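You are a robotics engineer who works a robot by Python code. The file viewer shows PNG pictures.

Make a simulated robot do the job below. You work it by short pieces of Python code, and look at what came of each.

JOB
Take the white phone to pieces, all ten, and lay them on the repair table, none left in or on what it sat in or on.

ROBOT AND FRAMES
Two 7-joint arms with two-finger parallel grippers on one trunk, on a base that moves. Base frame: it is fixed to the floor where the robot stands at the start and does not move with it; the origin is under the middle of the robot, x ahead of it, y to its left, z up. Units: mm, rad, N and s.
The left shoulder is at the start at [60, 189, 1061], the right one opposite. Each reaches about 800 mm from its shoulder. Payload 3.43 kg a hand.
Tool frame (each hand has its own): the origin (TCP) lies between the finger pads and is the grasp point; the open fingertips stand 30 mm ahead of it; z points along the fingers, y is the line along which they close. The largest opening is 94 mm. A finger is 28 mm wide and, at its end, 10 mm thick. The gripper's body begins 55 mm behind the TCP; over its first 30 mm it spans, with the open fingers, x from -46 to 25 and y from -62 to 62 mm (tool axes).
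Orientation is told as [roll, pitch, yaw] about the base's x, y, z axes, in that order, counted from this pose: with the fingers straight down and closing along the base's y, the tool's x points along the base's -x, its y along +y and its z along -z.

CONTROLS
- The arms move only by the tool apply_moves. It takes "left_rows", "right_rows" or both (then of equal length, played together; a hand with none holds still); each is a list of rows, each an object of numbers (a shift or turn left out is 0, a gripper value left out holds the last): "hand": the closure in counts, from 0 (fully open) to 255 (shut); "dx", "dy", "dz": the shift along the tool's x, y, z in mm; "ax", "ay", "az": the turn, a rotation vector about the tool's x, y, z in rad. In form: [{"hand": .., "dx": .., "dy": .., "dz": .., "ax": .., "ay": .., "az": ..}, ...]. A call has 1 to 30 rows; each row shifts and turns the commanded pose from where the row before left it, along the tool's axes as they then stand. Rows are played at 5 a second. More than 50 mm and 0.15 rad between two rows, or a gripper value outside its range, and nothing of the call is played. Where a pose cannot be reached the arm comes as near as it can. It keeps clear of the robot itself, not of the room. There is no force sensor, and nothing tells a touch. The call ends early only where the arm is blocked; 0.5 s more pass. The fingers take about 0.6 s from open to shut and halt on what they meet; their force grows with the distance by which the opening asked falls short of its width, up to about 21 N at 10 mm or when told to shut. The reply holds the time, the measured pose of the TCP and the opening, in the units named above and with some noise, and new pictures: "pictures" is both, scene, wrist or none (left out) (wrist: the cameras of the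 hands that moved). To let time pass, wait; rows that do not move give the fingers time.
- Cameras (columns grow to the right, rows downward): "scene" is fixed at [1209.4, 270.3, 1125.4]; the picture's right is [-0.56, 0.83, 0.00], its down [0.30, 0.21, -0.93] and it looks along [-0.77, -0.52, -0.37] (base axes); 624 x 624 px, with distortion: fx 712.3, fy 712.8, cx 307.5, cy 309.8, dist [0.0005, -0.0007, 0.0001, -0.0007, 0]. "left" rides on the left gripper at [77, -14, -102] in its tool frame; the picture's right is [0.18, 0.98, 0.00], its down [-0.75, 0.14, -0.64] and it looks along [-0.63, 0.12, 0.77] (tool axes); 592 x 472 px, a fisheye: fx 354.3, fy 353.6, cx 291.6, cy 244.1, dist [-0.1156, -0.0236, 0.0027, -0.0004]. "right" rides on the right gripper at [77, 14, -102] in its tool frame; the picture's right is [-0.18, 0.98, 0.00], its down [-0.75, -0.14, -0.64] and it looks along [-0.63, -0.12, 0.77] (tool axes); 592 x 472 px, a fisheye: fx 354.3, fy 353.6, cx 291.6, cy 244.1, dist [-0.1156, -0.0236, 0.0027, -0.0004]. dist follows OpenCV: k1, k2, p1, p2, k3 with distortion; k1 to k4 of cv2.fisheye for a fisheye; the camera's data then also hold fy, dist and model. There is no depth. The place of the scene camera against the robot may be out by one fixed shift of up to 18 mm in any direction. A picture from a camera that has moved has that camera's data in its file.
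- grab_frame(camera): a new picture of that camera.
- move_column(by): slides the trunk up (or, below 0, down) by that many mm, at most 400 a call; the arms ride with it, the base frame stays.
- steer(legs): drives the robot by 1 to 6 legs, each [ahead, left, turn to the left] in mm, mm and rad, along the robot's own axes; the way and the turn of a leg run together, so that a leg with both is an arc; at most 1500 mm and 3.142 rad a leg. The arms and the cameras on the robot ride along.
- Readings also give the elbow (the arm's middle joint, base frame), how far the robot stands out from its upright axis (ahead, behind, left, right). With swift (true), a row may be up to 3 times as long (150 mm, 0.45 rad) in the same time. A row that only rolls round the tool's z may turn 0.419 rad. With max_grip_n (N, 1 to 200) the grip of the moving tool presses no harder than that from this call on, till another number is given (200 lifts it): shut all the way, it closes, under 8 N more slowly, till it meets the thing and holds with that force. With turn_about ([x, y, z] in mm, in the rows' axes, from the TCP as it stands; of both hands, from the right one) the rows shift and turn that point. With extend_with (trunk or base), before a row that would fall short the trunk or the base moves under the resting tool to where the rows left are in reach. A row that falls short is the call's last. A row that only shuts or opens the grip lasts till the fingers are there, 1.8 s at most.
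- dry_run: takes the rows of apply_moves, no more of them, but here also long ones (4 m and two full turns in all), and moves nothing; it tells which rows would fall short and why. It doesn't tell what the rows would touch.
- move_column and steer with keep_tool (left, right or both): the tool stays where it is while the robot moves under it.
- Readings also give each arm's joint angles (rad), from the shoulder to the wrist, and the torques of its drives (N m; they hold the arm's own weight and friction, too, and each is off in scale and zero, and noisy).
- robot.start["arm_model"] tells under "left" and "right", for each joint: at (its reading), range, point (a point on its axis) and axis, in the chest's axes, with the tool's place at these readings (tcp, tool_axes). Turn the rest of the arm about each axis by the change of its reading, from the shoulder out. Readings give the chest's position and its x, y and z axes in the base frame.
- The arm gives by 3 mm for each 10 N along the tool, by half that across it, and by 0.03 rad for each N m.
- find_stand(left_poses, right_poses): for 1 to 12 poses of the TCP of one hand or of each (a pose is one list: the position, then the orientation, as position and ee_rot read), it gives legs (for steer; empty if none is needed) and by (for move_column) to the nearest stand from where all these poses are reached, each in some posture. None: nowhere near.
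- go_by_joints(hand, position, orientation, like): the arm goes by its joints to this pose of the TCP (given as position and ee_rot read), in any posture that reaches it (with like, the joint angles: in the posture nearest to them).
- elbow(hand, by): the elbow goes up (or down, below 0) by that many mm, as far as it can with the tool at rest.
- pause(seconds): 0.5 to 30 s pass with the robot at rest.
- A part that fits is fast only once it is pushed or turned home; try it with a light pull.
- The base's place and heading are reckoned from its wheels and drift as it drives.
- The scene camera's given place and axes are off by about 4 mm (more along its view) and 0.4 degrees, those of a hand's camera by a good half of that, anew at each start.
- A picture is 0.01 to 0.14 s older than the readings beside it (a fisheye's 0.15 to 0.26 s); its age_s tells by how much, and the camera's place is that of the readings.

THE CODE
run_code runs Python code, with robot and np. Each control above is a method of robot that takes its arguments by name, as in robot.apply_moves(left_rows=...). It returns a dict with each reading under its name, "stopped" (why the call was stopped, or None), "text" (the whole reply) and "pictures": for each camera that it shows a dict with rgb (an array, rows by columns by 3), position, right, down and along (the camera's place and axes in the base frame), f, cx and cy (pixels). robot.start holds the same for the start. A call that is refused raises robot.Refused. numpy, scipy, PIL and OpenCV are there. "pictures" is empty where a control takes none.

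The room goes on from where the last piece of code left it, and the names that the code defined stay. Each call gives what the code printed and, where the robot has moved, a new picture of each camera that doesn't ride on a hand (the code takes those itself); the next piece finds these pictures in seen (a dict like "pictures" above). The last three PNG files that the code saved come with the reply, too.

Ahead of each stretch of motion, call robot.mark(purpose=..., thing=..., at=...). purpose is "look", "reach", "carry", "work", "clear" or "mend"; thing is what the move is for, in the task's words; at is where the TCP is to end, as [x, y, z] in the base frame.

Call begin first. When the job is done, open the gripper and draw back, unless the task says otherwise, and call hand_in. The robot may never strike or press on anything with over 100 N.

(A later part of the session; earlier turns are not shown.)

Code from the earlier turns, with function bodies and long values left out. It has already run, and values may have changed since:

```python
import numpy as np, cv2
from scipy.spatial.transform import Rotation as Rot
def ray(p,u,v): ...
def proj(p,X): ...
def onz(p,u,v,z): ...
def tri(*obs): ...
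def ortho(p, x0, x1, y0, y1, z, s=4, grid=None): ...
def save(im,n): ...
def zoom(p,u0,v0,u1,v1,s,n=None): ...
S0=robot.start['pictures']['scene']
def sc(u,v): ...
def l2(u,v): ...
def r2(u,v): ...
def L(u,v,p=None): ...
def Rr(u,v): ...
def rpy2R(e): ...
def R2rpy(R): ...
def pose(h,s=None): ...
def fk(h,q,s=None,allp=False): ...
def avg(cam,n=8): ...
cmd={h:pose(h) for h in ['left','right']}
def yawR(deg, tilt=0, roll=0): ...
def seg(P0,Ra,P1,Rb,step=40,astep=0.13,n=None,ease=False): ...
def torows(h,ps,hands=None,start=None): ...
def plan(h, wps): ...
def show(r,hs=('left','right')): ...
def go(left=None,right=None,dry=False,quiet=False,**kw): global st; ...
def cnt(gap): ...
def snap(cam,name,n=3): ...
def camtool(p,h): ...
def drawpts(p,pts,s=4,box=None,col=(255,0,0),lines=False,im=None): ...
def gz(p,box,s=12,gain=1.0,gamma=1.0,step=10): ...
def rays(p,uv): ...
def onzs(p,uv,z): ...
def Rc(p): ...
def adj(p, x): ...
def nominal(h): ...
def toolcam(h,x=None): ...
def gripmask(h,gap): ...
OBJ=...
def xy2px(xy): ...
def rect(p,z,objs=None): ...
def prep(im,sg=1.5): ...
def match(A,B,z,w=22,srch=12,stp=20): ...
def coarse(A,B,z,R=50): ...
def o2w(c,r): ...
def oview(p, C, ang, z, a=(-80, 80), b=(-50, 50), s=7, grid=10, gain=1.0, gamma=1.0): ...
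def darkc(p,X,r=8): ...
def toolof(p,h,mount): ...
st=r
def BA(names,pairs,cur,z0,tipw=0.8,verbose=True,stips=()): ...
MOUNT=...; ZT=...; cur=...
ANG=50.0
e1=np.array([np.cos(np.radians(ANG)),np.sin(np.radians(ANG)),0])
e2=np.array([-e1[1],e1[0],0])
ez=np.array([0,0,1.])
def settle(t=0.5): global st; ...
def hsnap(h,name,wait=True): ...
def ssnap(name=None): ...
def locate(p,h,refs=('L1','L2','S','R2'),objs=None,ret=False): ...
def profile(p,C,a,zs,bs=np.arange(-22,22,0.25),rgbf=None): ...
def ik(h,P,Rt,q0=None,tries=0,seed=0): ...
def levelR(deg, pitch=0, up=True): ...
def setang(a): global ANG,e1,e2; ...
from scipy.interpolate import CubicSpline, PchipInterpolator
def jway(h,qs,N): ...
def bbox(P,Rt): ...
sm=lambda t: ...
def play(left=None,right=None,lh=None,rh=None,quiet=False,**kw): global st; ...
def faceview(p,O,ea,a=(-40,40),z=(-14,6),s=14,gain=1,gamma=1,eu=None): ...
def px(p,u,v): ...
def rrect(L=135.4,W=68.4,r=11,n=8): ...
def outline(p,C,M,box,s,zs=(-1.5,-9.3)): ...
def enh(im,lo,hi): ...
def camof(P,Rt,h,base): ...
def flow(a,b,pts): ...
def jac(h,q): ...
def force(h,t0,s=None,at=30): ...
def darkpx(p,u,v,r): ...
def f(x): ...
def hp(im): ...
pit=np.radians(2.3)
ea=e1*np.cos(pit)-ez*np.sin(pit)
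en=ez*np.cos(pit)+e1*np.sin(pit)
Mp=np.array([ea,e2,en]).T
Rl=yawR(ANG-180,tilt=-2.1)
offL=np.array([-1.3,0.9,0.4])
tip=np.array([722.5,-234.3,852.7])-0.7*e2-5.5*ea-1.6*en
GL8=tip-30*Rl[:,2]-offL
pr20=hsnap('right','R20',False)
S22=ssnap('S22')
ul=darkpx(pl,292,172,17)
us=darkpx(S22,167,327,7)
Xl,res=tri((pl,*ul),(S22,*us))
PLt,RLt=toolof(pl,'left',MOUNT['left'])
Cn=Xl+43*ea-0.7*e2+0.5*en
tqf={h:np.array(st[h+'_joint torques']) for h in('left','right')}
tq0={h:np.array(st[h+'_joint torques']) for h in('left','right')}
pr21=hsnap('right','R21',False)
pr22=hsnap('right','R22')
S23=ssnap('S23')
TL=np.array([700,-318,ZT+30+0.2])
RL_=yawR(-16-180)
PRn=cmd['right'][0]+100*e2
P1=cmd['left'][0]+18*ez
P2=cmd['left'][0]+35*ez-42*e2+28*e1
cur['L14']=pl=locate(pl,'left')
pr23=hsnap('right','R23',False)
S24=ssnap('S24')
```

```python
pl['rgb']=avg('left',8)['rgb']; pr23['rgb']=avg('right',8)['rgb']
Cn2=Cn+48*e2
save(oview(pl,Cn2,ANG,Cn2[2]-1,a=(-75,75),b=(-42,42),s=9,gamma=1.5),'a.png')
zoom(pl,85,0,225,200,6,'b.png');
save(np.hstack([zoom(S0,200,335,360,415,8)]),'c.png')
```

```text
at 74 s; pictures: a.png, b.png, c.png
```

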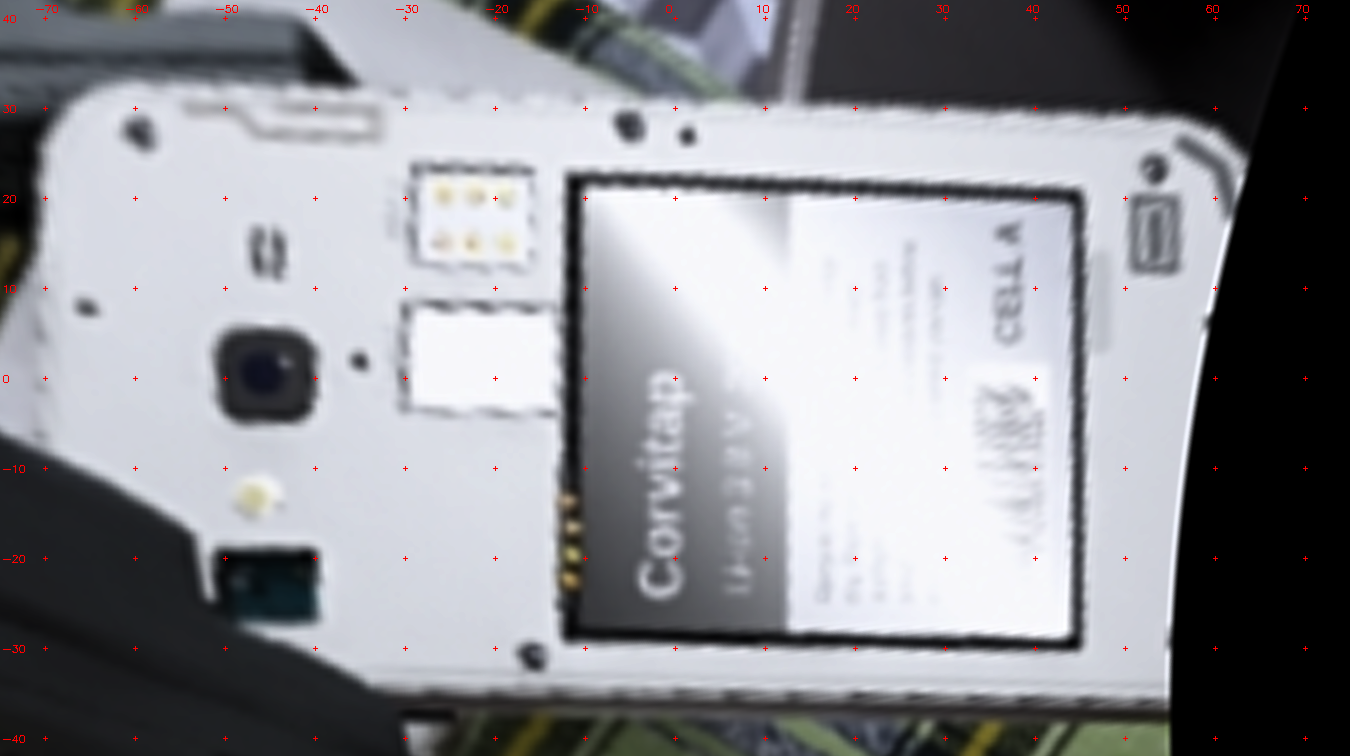

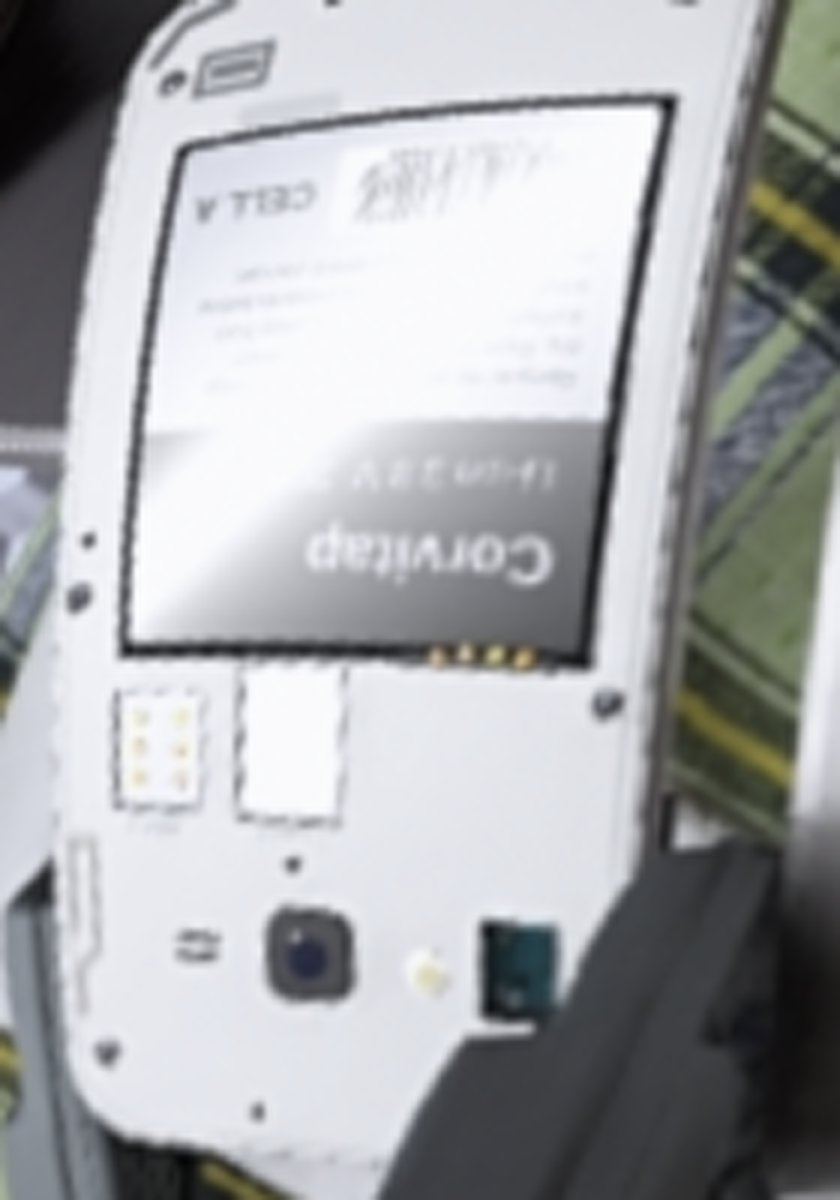

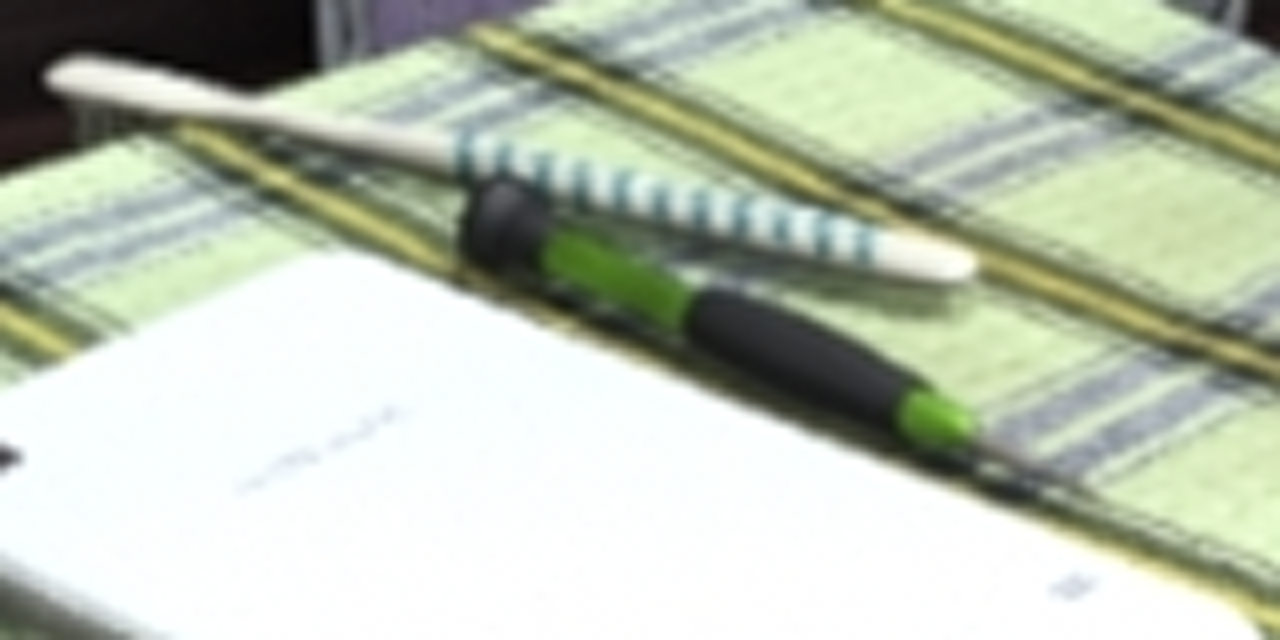

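```python
# the cover lies 0.2 degrees nose-down in the tool, its underside about level with the fingertips
TL=np.array([701,-318,ZT+30+1.0]); RL_=yawR(-16-180,tilt=0.0)
offL=np.array([-1.8,0.3,0.4])
P0,Ra=cmd['left']; rv=Rot.from_matrix(Ra.T@RL_).as_rotvec()
Pc=PchipInterpolator([0,.45,1],np.array([P0,[715,-318,880],TL-offL+8*ez]),axis=0)
ts=np.arange(1,13)/12; s_=lambda t:0.4*t+0.6*sm(t)
lway=[(Pc(s_(t)),Ra@Rot.from_rotvec(rv*sm(t/0.7)).as_matrix()) for t in ts]
Pr0=cmd['right'][0]; Pr1=Pr0+45*e2+10*e1
rway=[(Pr0+(Pr1-Pr0)*sm(t/0.5),cmd['right'][1]) for t in ts]
print(robot.dry_run(left_rows=torows('left',lway),right_rows=torows('right',rway))['text'])
for (P,Rt),(Q,Rq) in zip(lway,rway): print(P.round(),bbox(P,Rt),Q.round(),bbox(Q,Rq))
```

```text
left hand would fall short: row 5 (row 5: joint 6 at its end (1 is at the shoulder); short by 17.0 mm and 0.105 rad; another posture of the arm reaches the last pose; with extend_with the robot looks for a place from which the rows are in reach)
[ 753. -274.  920.] (array([ 693., -346.,  889.]), array([ 856., -207., 1052.])) [ 679. -196.  834.] (array([ 536., -295.,  788.]), array([ 725., -132.,  934.]))
[ 745. -285.  916.] (array([ 688., -355.,  885.]), array([ 848., -218., 1047.])) [ 678. -187.  834.] (array([ 536., -286.,  788.]), array([ 725., -124.,  934.]))
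[ 735. -297.  909.] (array([ 682., -365.,  878.]), array([ 839., -232., 1040.])) [ 677. -176.  834.] (array([ 535., -275.,  788.]), array([ 723., -113.,  934.]))
[ 725. -309.  899.] (array([ 678., -373.,  869.]), array([ 828., -246., 1030.])) [ 676. -165.  834.] (array([ 533., -264.,  788.]), array([ 722., -102.,  934.]))
[ 718. -317.  887.] (array([ 668., -380.,  857.]), array([ 818., -252., 1018.])) [ 675. -157.  834.] (array([ 533., -256.,  788.]), array([722., -93., 934.]))
[ 713. -318.  873.] (array([ 658., -383.,  843.]), array([ 810., -249., 1004.])) [ 675. -153.  834.] (array([ 532., -252.,  788.]), array([721., -90., 934.]))
[ 710. -318.  856.] (array([ 651., -384.,  826.]), array([ 804., -247.,  986.])) [ 675. -153.  834.] (array([ 532., -252.,  788.]), array([721., -90., 934.]))
[ 707. -318.  836.] (array([ 646., -385.,  806.]), array([ 799., -246.,  966.])) [ 675. -153.  834.] (array([ 532., -252.,  788.]), array([721., -90., 934.]))
[ 705. -318.  816.] (array([ 643., -385.,  786.]), array([ 797., -246.,  946.])) [ 675. -153.  834.] (array([ 532., -252.,  788.]), array([721., -90., 934.]))
[ 703. -318.  797.] (array([ 642., -385.,  767.]), array([ 796., -246.,  927.])) [ 675. -153.  834.] (array([ 532., -252.,  788.]), array([721., -90., 934.]))
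[ 703. -318.  780.] (array([ 642., -385.,  750.]), array([ 795., -246.,  910.])) [ 675. -153.  834.] (array([ 532., -252.,  788.]), array([721., -90., 934.]))
[ 703. -318.  768.] (array([ 641., -385.,  738.]), array([ 795., -246.,  898.])) [ 675. -153.  834.] (array([ 532., -252.,  788.]), array([721., -90., 934.]))
at 74 s; pictures: scene
```

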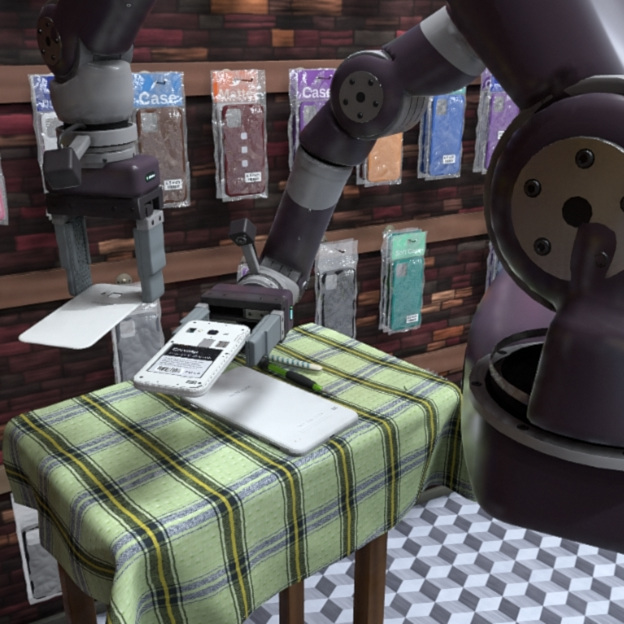

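```python
Pc=PchipInterpolator([0,.35,.7,1],np.array([P0,[748,-292,868],[716,-312,808],TL-offL+7*ez]),axis=0)
lway=[(Pc(s_(t)),Ra@Rot.from_rotvec(rv*sm(t/0.8)).as_matrix()) for t in ts]
rway=[(Pr0+(Pr1-Pr0)*sm(t/0.6),cmd['right'][1]) for t in ts]
t=robot.dry_run(left_rows=torows('left',lway),right_rows=torows('right',rway))['text']; print(t)
if 'every row' in t:
    robot.mark(purpose='carry',thing='back cover',at=TL.tolist())
    play(left=lway,right=rway)
    OBJ0=dict(OBJ)
    pl=hsnap('left','L15'); cur['L15']=pl=locate(pl,'left'); S25=ssnap('S25')
    zoom(pl,0,0,592,472,2,'a.png'); save(gz(S25,(0,340,230,470),6,1.0,1.0),'c.png')
```

```text
every row is in reach
t 77.1 stopped None {"left joints allow a turn about the tool's z of": [1.396, -4.538], "right joints allow a turn about the tool's z of": [6.109, -0.175]}
left [ 702.1 -320.7  770. ] [0.004, 0.001, 2.863] gap 67.5 err [-0.7 -2.4  2.7] [-0.004  0.001 -0.001] q [-0.417, 1.154, 0.222, 0.901, -0.003, 0.859, -1.564] tq [0.74, -16.75, -10.64, -4.23, -0.02, 0.04, 0.05]
right [ 676.3 -152.1  832.9] [-2.138, 1.568, 1.317] gap 68.4 err [ 1.2  1.1 -1.6] [-0.001  0.002  0.002] q [0.126, 0.836, 1.054, 0.986, -1.866, -1.649, -2.89] tq [-0.1, -8.68, -5.98, -2.06, 0.45, -2.15, 0.04]
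located 122 res 0.05 corr [0.1 1.8 0.1] TCP [ 701.75 -320.1   768.26] -cmd [-1.05 -1.8   0.92] [-0.004  -0.0021 -0.003 ]
at 78 s; pictures: scene, a.png, c.png
```

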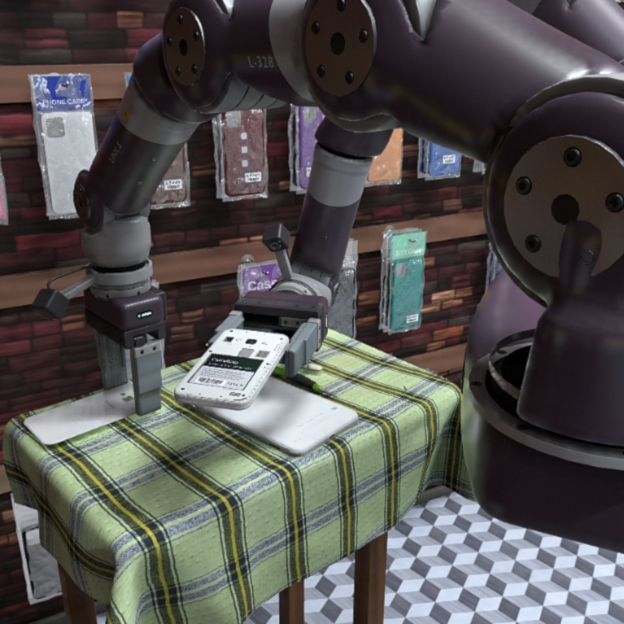

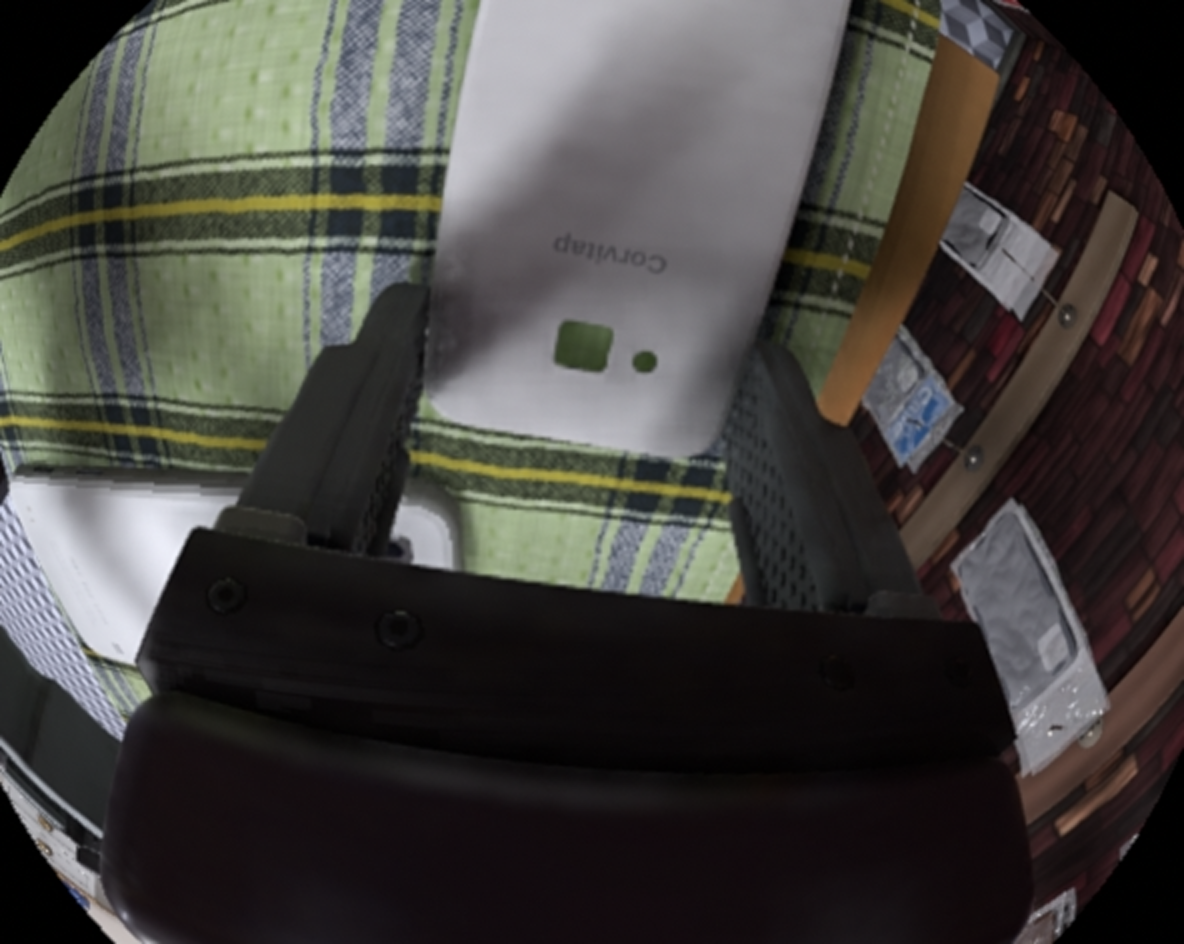

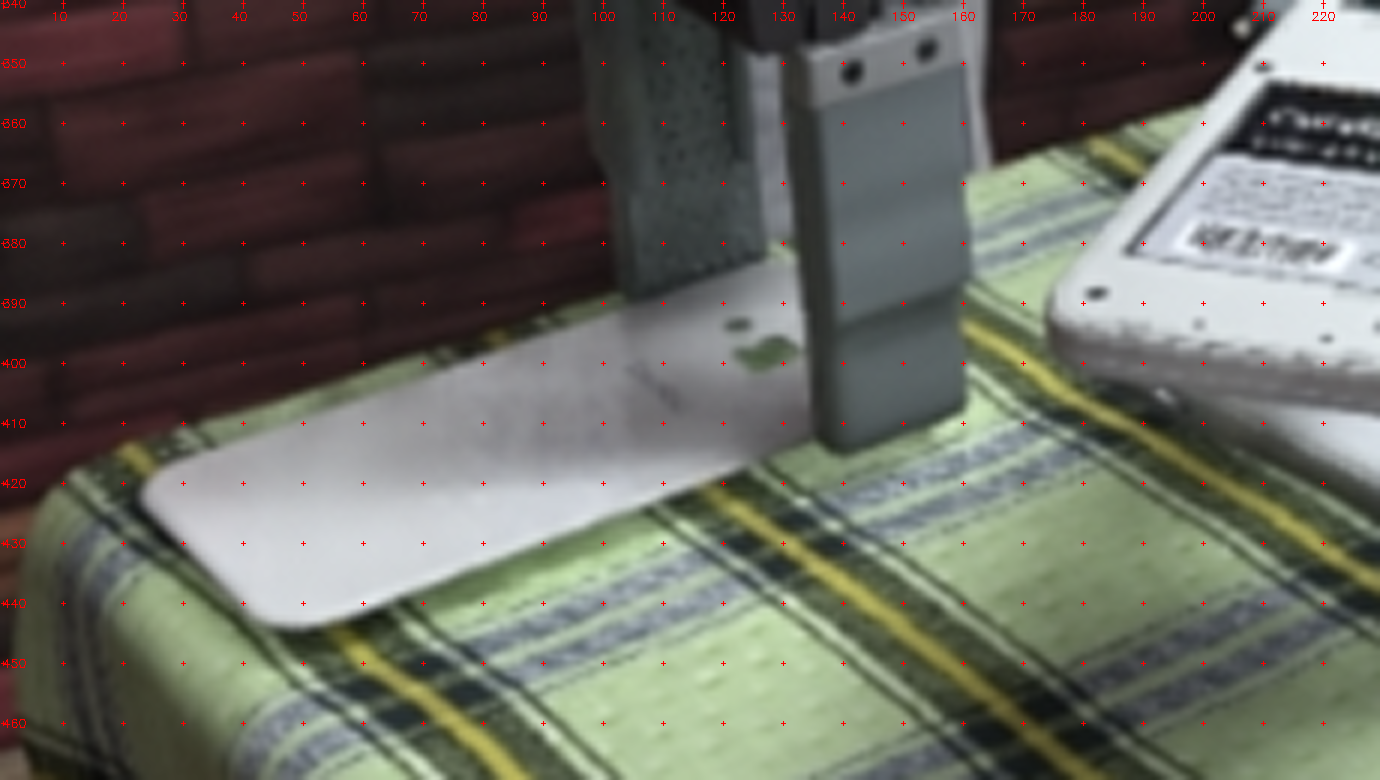

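```python
dd=np.array([np.cos(np.radians(-16)),np.sin(np.radians(-16)),0])
P1=cmd['left'][0]-4*dd-8.0*ez+[0,1,0]
robot.mark(purpose='carry',thing='back cover',at=P1.tolist())
go(left=[dict(P=P1,n=3,ease=True)],quiet=True)
robot.mark(purpose='clear',thing='back cover',at=[775,-235,925])
go(left=[dict(hand=cnt(78),n=1),dict(n=1),dict(P=P1+[3,3,30],n=2),dict(P=[735,-285,860],n=3),dict(P=[775,-235,925],R=yawR(ANG-180),n=5)])
pl=hsnap('left','L16'); cur['L16']=pl=locate(pl,'left'); S26=ssnap('S26'); pr24=hsnap('right','R24',False)
zoom(pl,0,0,592,472,2,'a.png'); save(gz(S26,(160,315,310,420),8,1.0,1.3),'c.png')
```

```text
t 82.0 stopped None {"left joints allow a turn about the tool's z of": [1.92, -4.014]}
left [ 775.5 -235.7  926.4] [-0.003, -0.004, -2.827] gap 77.6 err [ 0.5 -0.7  1.4] [ 0.003 -0.004 -0.   ] q [-0.309, 0.475, 0.354, 1.468, 0.003, 0.843, -1.082] tq [-0.18, -12.79, -10.04, -3.83, -0.09, 0.09, 0.04]
located 177 res 0.11 corr [-1.1 -1.7 -0.9] TCP [ 775.6  -235.18  925.89] -cmd [ 0.6  -0.18  0.89] [-0.0049  0.0068 -0.0004]
at 82 s; pictures: scene, a.png, c.png
```

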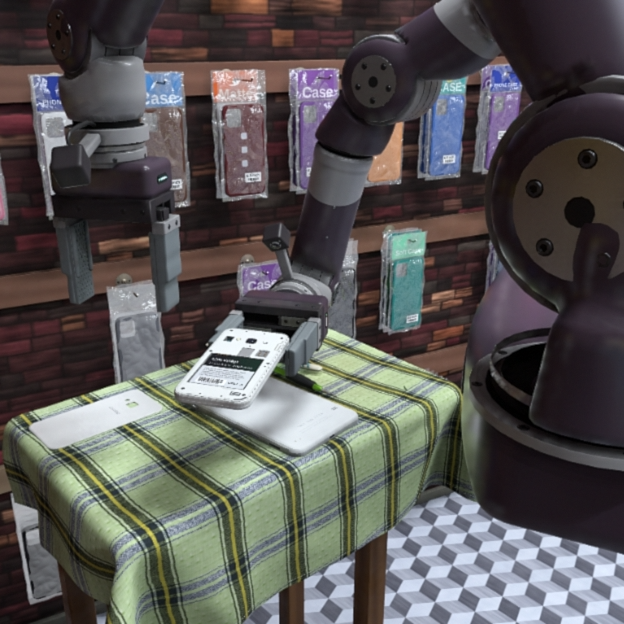

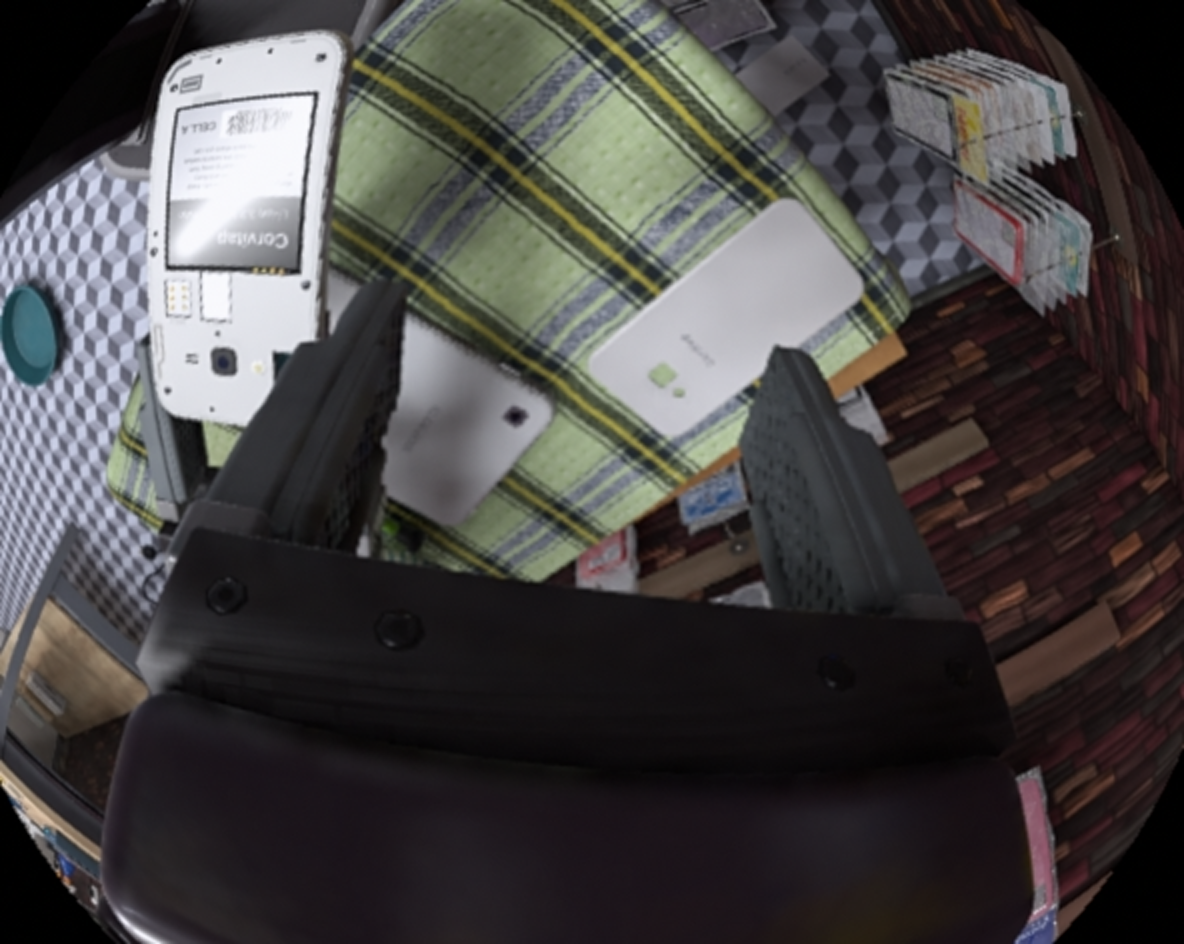

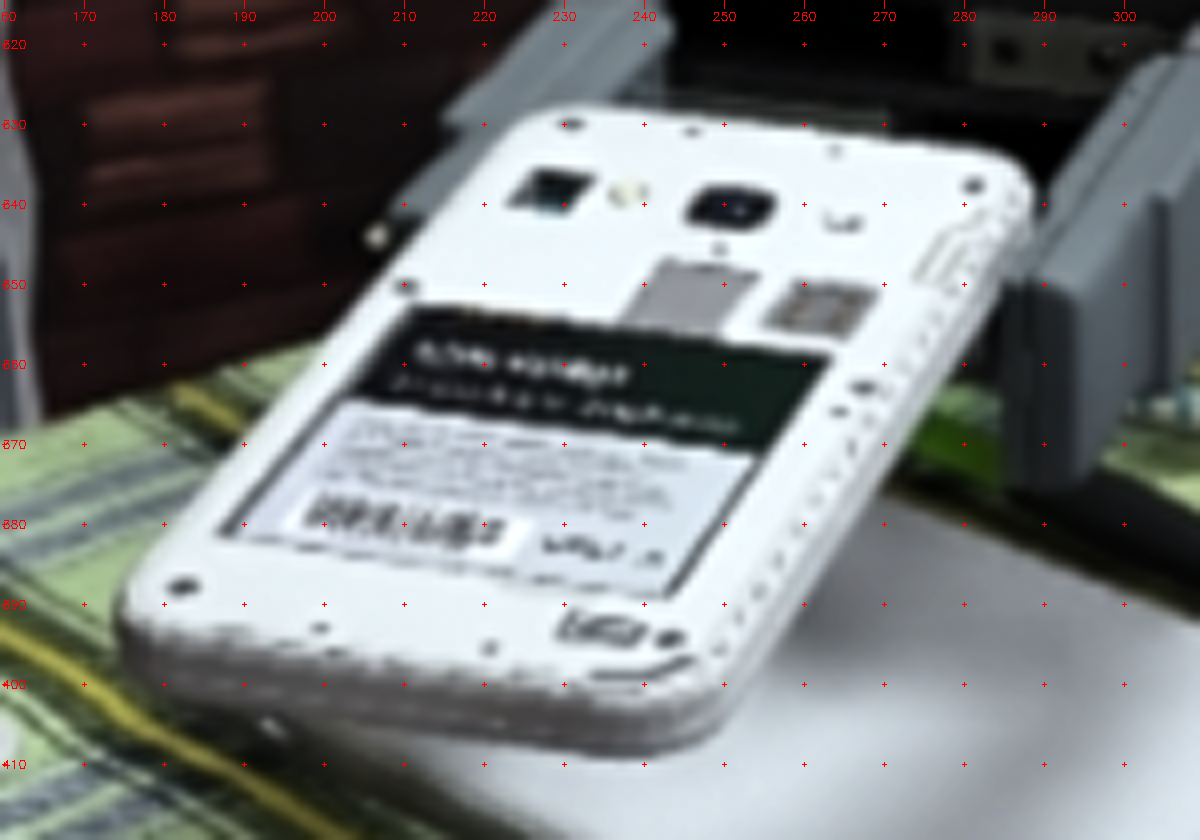

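```python
OBJ['cover']=np.array([(690,-272),(828,-312),(806,-390),(668,-350)],float)
def rollR(R,a): return R@Rot.from_euler('z',a).as_matrix()
P0,Ra=cmd['right']; PF=np.array([693,-240,817.5])+[0,0,2]
way=[]
N=17
for i in range(1,N+1):
    t=i/N; u=sm(t/0.5); w=np.clip((t-0.2)/0.8,0,1); w=0.6*w+0.4*sm(w)
    P=P0+(PF-P0)*np.array([u,u,0])+ez*np.interp(t,[0,.35,.7,1],[0,5,-1,PF[2]-P0[2]])
    way.append((P,rollR(levelR(ANG,29*u),np.pi*w)))
PHN=np.array([[x,y,z] for x in(12,20) for y in(-34,34) for z in(4,139.5)]); CAMB=np.array([[86+a,15.7+b,-113+c] for a in(-20,20) for b in(-17,17) for c in(-20,20)])
for P,Rt in way: print(P.round(),'phone z',(PHN@Rt.T+P)[:,2].min().round(),(PHN@Rt.T+P)[:,2].max().round(),'cam z',(CAMB@Rt.T+P)[:,2].min().round(),'body',bbox(P,Rt)[0][2])
rows=torows('right',way); print(max(np.linalg.norm([r_['ax'],r_['ay'],r_['az']]) for r_ in rows))
print(robot.dry_run(right_rows=rows)['text'])
```

```text
[ 676. -157.  835.] phone z 845.0 855.0 cam z 903.0 body 790.0
[ 678. -165.  836.] phone z 838.0 856.0 cam z 909.0 body 794.0
[ 680. -178.  837.] phone z 829.0 856.0 cam z 916.0 body 799.0
[ 683. -193.  838.] phone z 815.0 859.0 cam z 920.0 body 800.0
[ 686. -208.  839.] phone z 797.0 864.0 cam z 920.0 body 798.0
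[ 689. -222.  839.] phone z 780.0 869.0 cam z 916.0 body 792.0
[ 692. -233.  838.] phone z 764.0 870.0 cam z 905.0 body 782.0
[ 693. -239.  837.] phone z 752.0 870.0 cam z 891.0 body 775.0
[ 693. -240.  836.] phone z 744.0 868.0 cam z 873.0 body 771.0
[ 693. -240.  835.] phone z 739.0 864.0 cam z 855.0 body 770.0
[ 693. -240.  834.] phone z 734.0 859.0 cam z 831.0 body 769.0
[ 693. -240.  833.] phone z 731.0 853.0 cam z 809.0 body 769.0
[ 693. -240.  830.] phone z 729.0 843.0 cam z 791.0 body 771.0
[ 693. -240.  828.] phone z 729.0 833.0 cam z 779.0 body 776.0
[ 693. -240.  825.] phone z 731.0 823.0 cam z 773.0 body 782.0
[ 693. -240.  822.] phone z 733.0 815.0 cam z 771.0 body 783.0
[ 693. -240.  820.] phone z 734.0 807.0 cam z 772.0 body 781.0
0.27667980282925597
every row is in reach
at 82 s; pictures: scene
```

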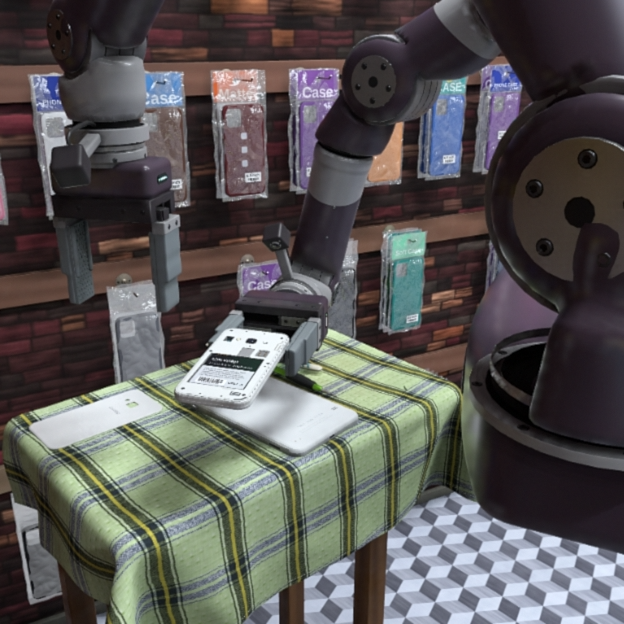

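```python
way2=[]
for i,(P,Rt) in enumerate(way):
    t=(i+1)/N; way2.append((P+ez*np.interp(t,[0,.3,.6,.85,1],[0,4,12,12,5]),Rt))
print([ (PHN@Rt.T+P)[:,2].min().round() for P,Rt in way2])
robot.mark(purpose='work',thing='battery',at=way2[-1][0].tolist())
Rlev_before=cmd['right']
play(right=way2,swift=True)
settle(1.0)
pl=hsnap('left','L17',False); S27=ssnap('S27'); pr25=hsnap('right','R25',False)
zoom(pl,0,0,592,472,2,'a.png'); zoom(pr25,0,0,592,472,2,'b.png'); save(gz(S27,(60,320,280,480),6,1.0,1.0),'c.png')
```

```text
[np.float64(845.0), np.float64(840.0), np.float64(831.0), np.float64(818.0), np.float64(801.0), np.float64(786.0), np.float64(771.0), np.float64(760.0), np.float64(754.0), np.float64(750.0), np.float64(746.0), np.float64(743.0), np.float64(741.0), np.float64(741.0), np.float64(741.0), np.float64(740.0), np.float64(739.0)]
t 86.3 stopped None {"right joints allow a turn about the tool's z of": [2.443, -3.665]}
right [ 694.6 -238.3  823.2] [0.001, -1.064, 0.313] gap 68.4 err [ 1.6  1.7 -1.3] [0.    0.001 0.001] q [0.03, 0.93, 0.475, 1.269, -1.99, -1.211, 0.489] tq [-0.17, -10.88, -7.4, -3.15, 0.68, -1.58, 0.0]
at 87 s; pictures: scene, a.png, b.png, c.png
```

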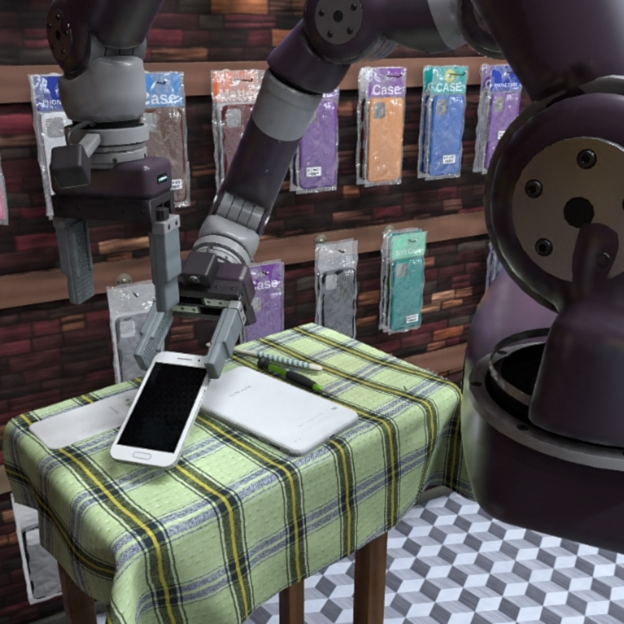

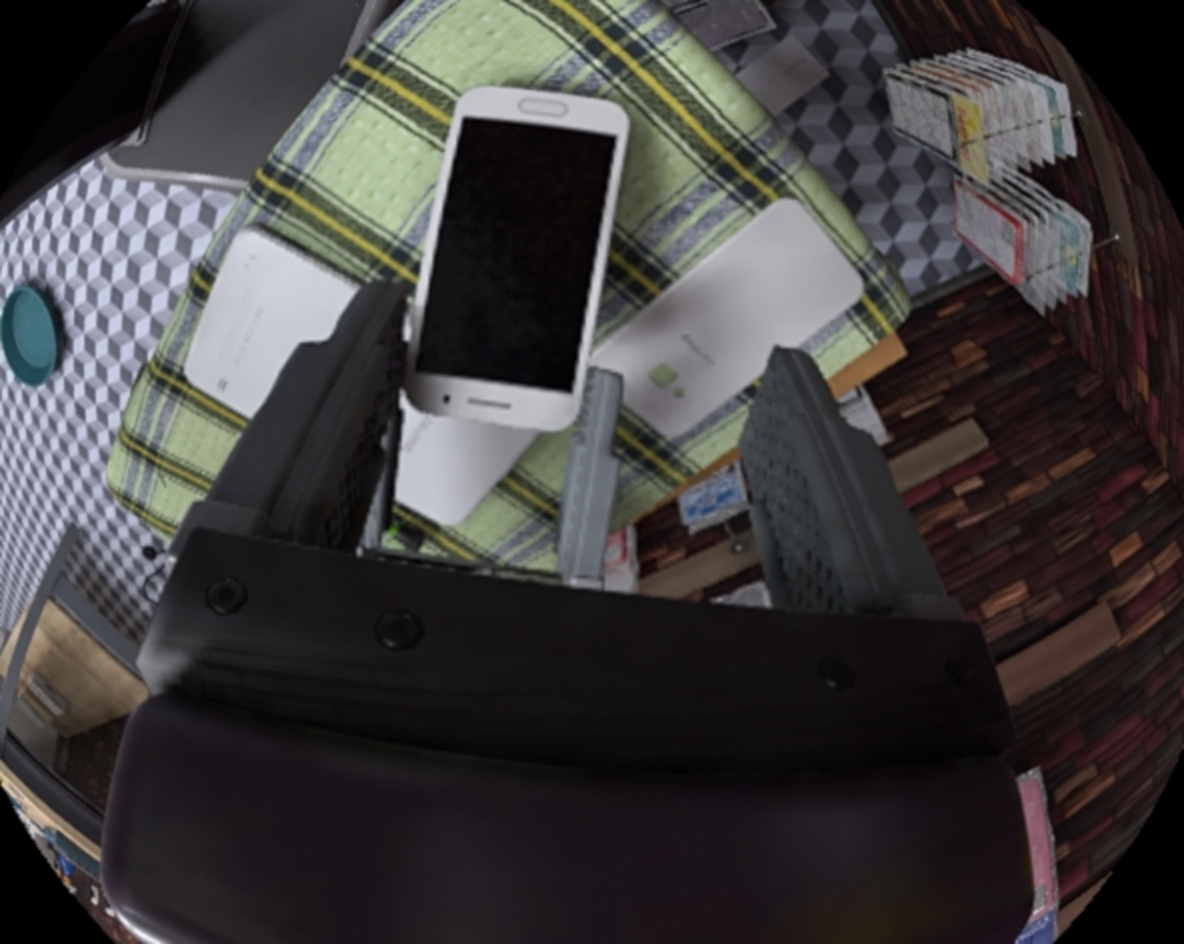

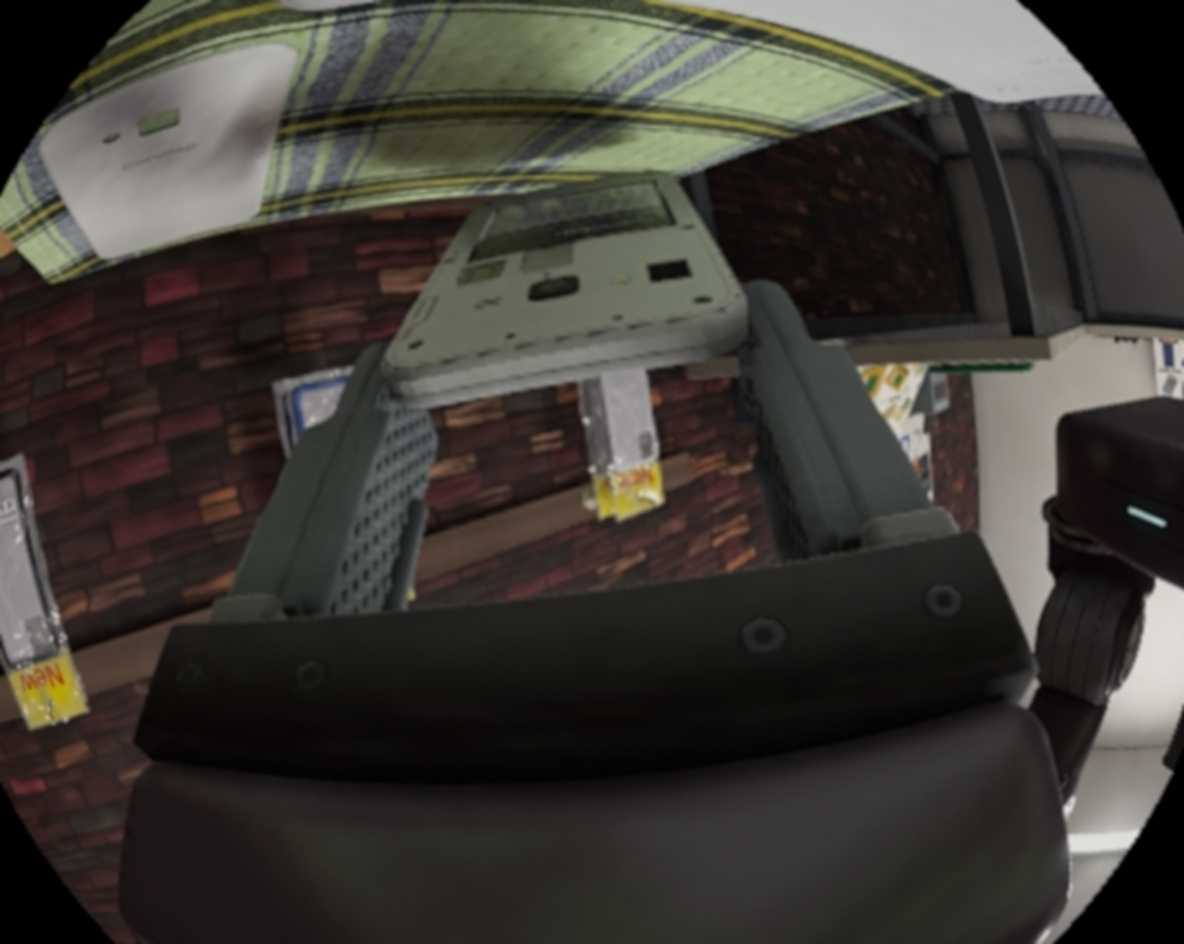

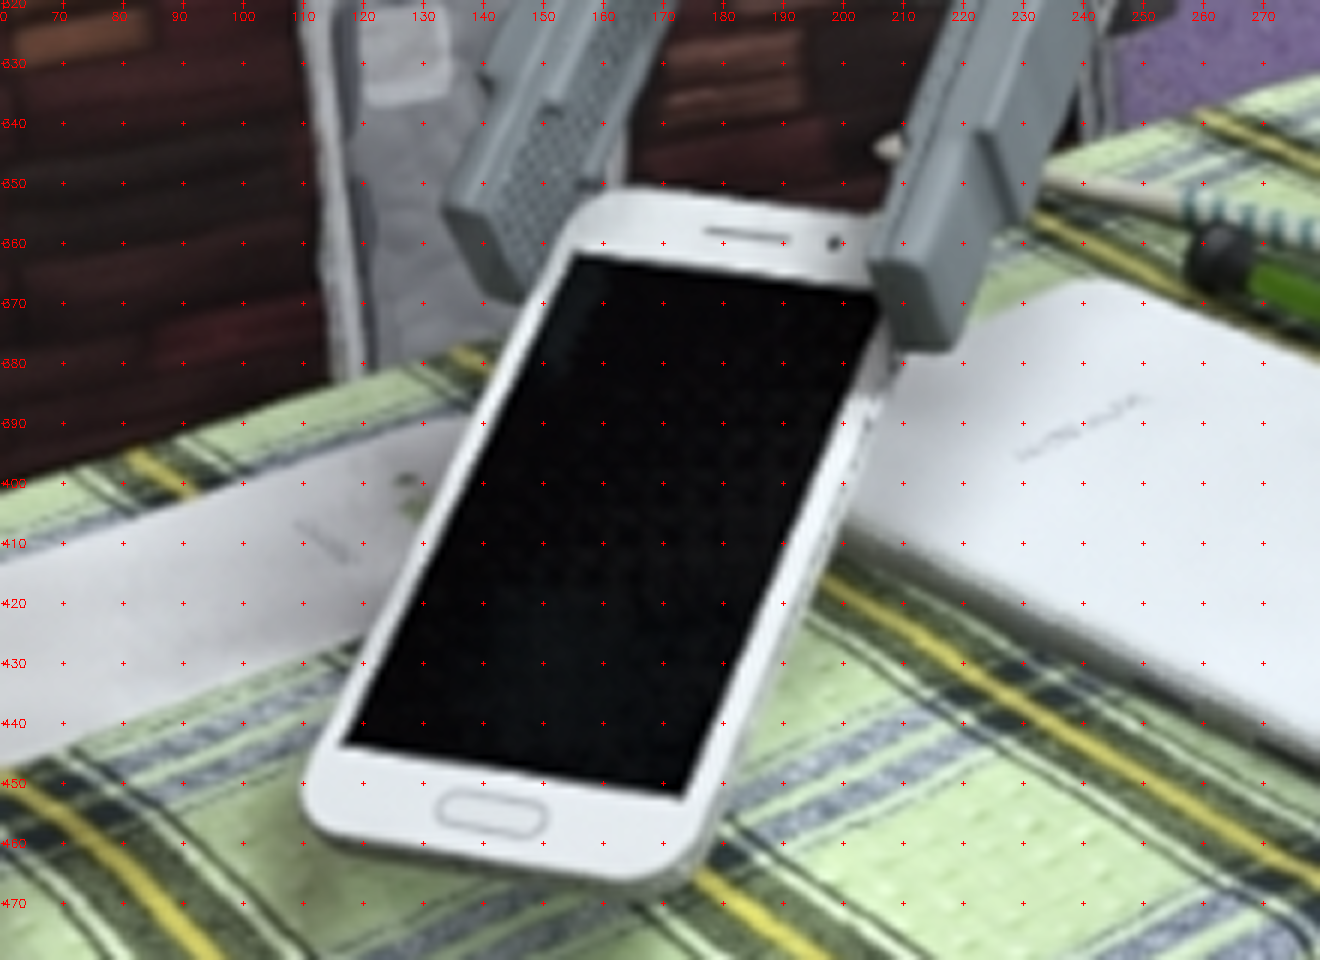

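```python
PB=np.array([697.,-238,834.5]); P0=cmd['right'][0]
way=[]; N=16
for i in range(1,N+1):
    t=i/N; w=np.clip(t/0.85,0,1); w=0.6*w+0.4*sm(w); u=sm((t-0.35)/0.65)
    P=P0+(PB-P0)*np.array([t,t,0])+ez*np.interp(t,[0,.2,.45,.7,1],[0,14,24,18,PB[2]-P0[2]])
    way.append((P,rollR(levelR(ANG,29*(1-u)),np.pi*(1-w))))
print([ int((PHN@Rt.T+P)[:,2].min()) for P,Rt in way],[ int((PHN@Rt.T+P)[:,2].max()) for P,Rt in way])
t=robot.dry_run(right_rows=torows('right',way))['text']; print(t)
if 'every row' in t:
    robot.mark(purpose='carry',thing='white phone',at=PB.tolist())
    play(right=way,swift=True)
    tipz=862
    GL=np.array([PB[0],PB[1],0])+72*e1+[0.5+1.3,1.2-0.4,tipz+30]
    robot.mark(purpose='reach',thing='white phone',at=(GL-17*ez).tolist())
    go(left=[dict(P=GL,R=yawR(ANG-180,tilt=-2.1),n=3,ease=True)])
    pl=hsnap('left','L18'); cur['L18']=pl=locate(pl,'left'); S28=ssnap('S28'); pr26=hsnap('right','R26',False)
    pl['rgb']=avg('left',8)['rgb']
    zoom(pl,150,0,450,310,4,'a.png'); save(gz(S28,(70,300,230,405),8,1.0,1.3),'c.png')
```

```text
[739, 738, 739, 739, 740, 745, 753, 762, 774, 788, 804, 820, 834, 842, 846, 846] [821, 831, 842, 853, 862, 870, 877, 880, 880, 878, 874, 868, 861, 857, 856, 854]
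every row is in reach
t 90.8 stopped None {"right joints allow a turn about the tool's z of": [5.76, -0.524]}
right [ 697.5 -237.7  834.3] [-0.585, 1.566, 2.87] gap 68.4 err [ 0.5  0.3 -0.2] [-0.001 -0.004  0.003] q [0.079, 1.101, 0.784, 0.735, -1.799, -1.695, -2.634] tq [0.09, -10.71, -6.98, -3.16, 0.86, -1.86, 0.02]
t 91.8 stopped None {"left joints allow a turn about the tool's z of": [1.745, -4.014]}
left [ 767.8 -215.3  894. ] [0.005, -0.032, -2.828] gap 77.6 err [ 0.5 -0.3  2. ] [-0.005  0.005  0.001] q [-0.325, 0.442, 0.431, 1.56, 0.04, 0.688, -1.098] tq [0.49, -12.8, -8.97, -3.3, 0.11, -0.07, 0.04]
located 68 res 0.11 corr [-1.  -0.3  0.8] TCP [ 767.63 -214.72  892.9 ] -cmd [0.36 0.23 0.9 ] [-0.0029 -0.005  -0.0021]
at 92 s; pictures: scene, a.png, c.png
```

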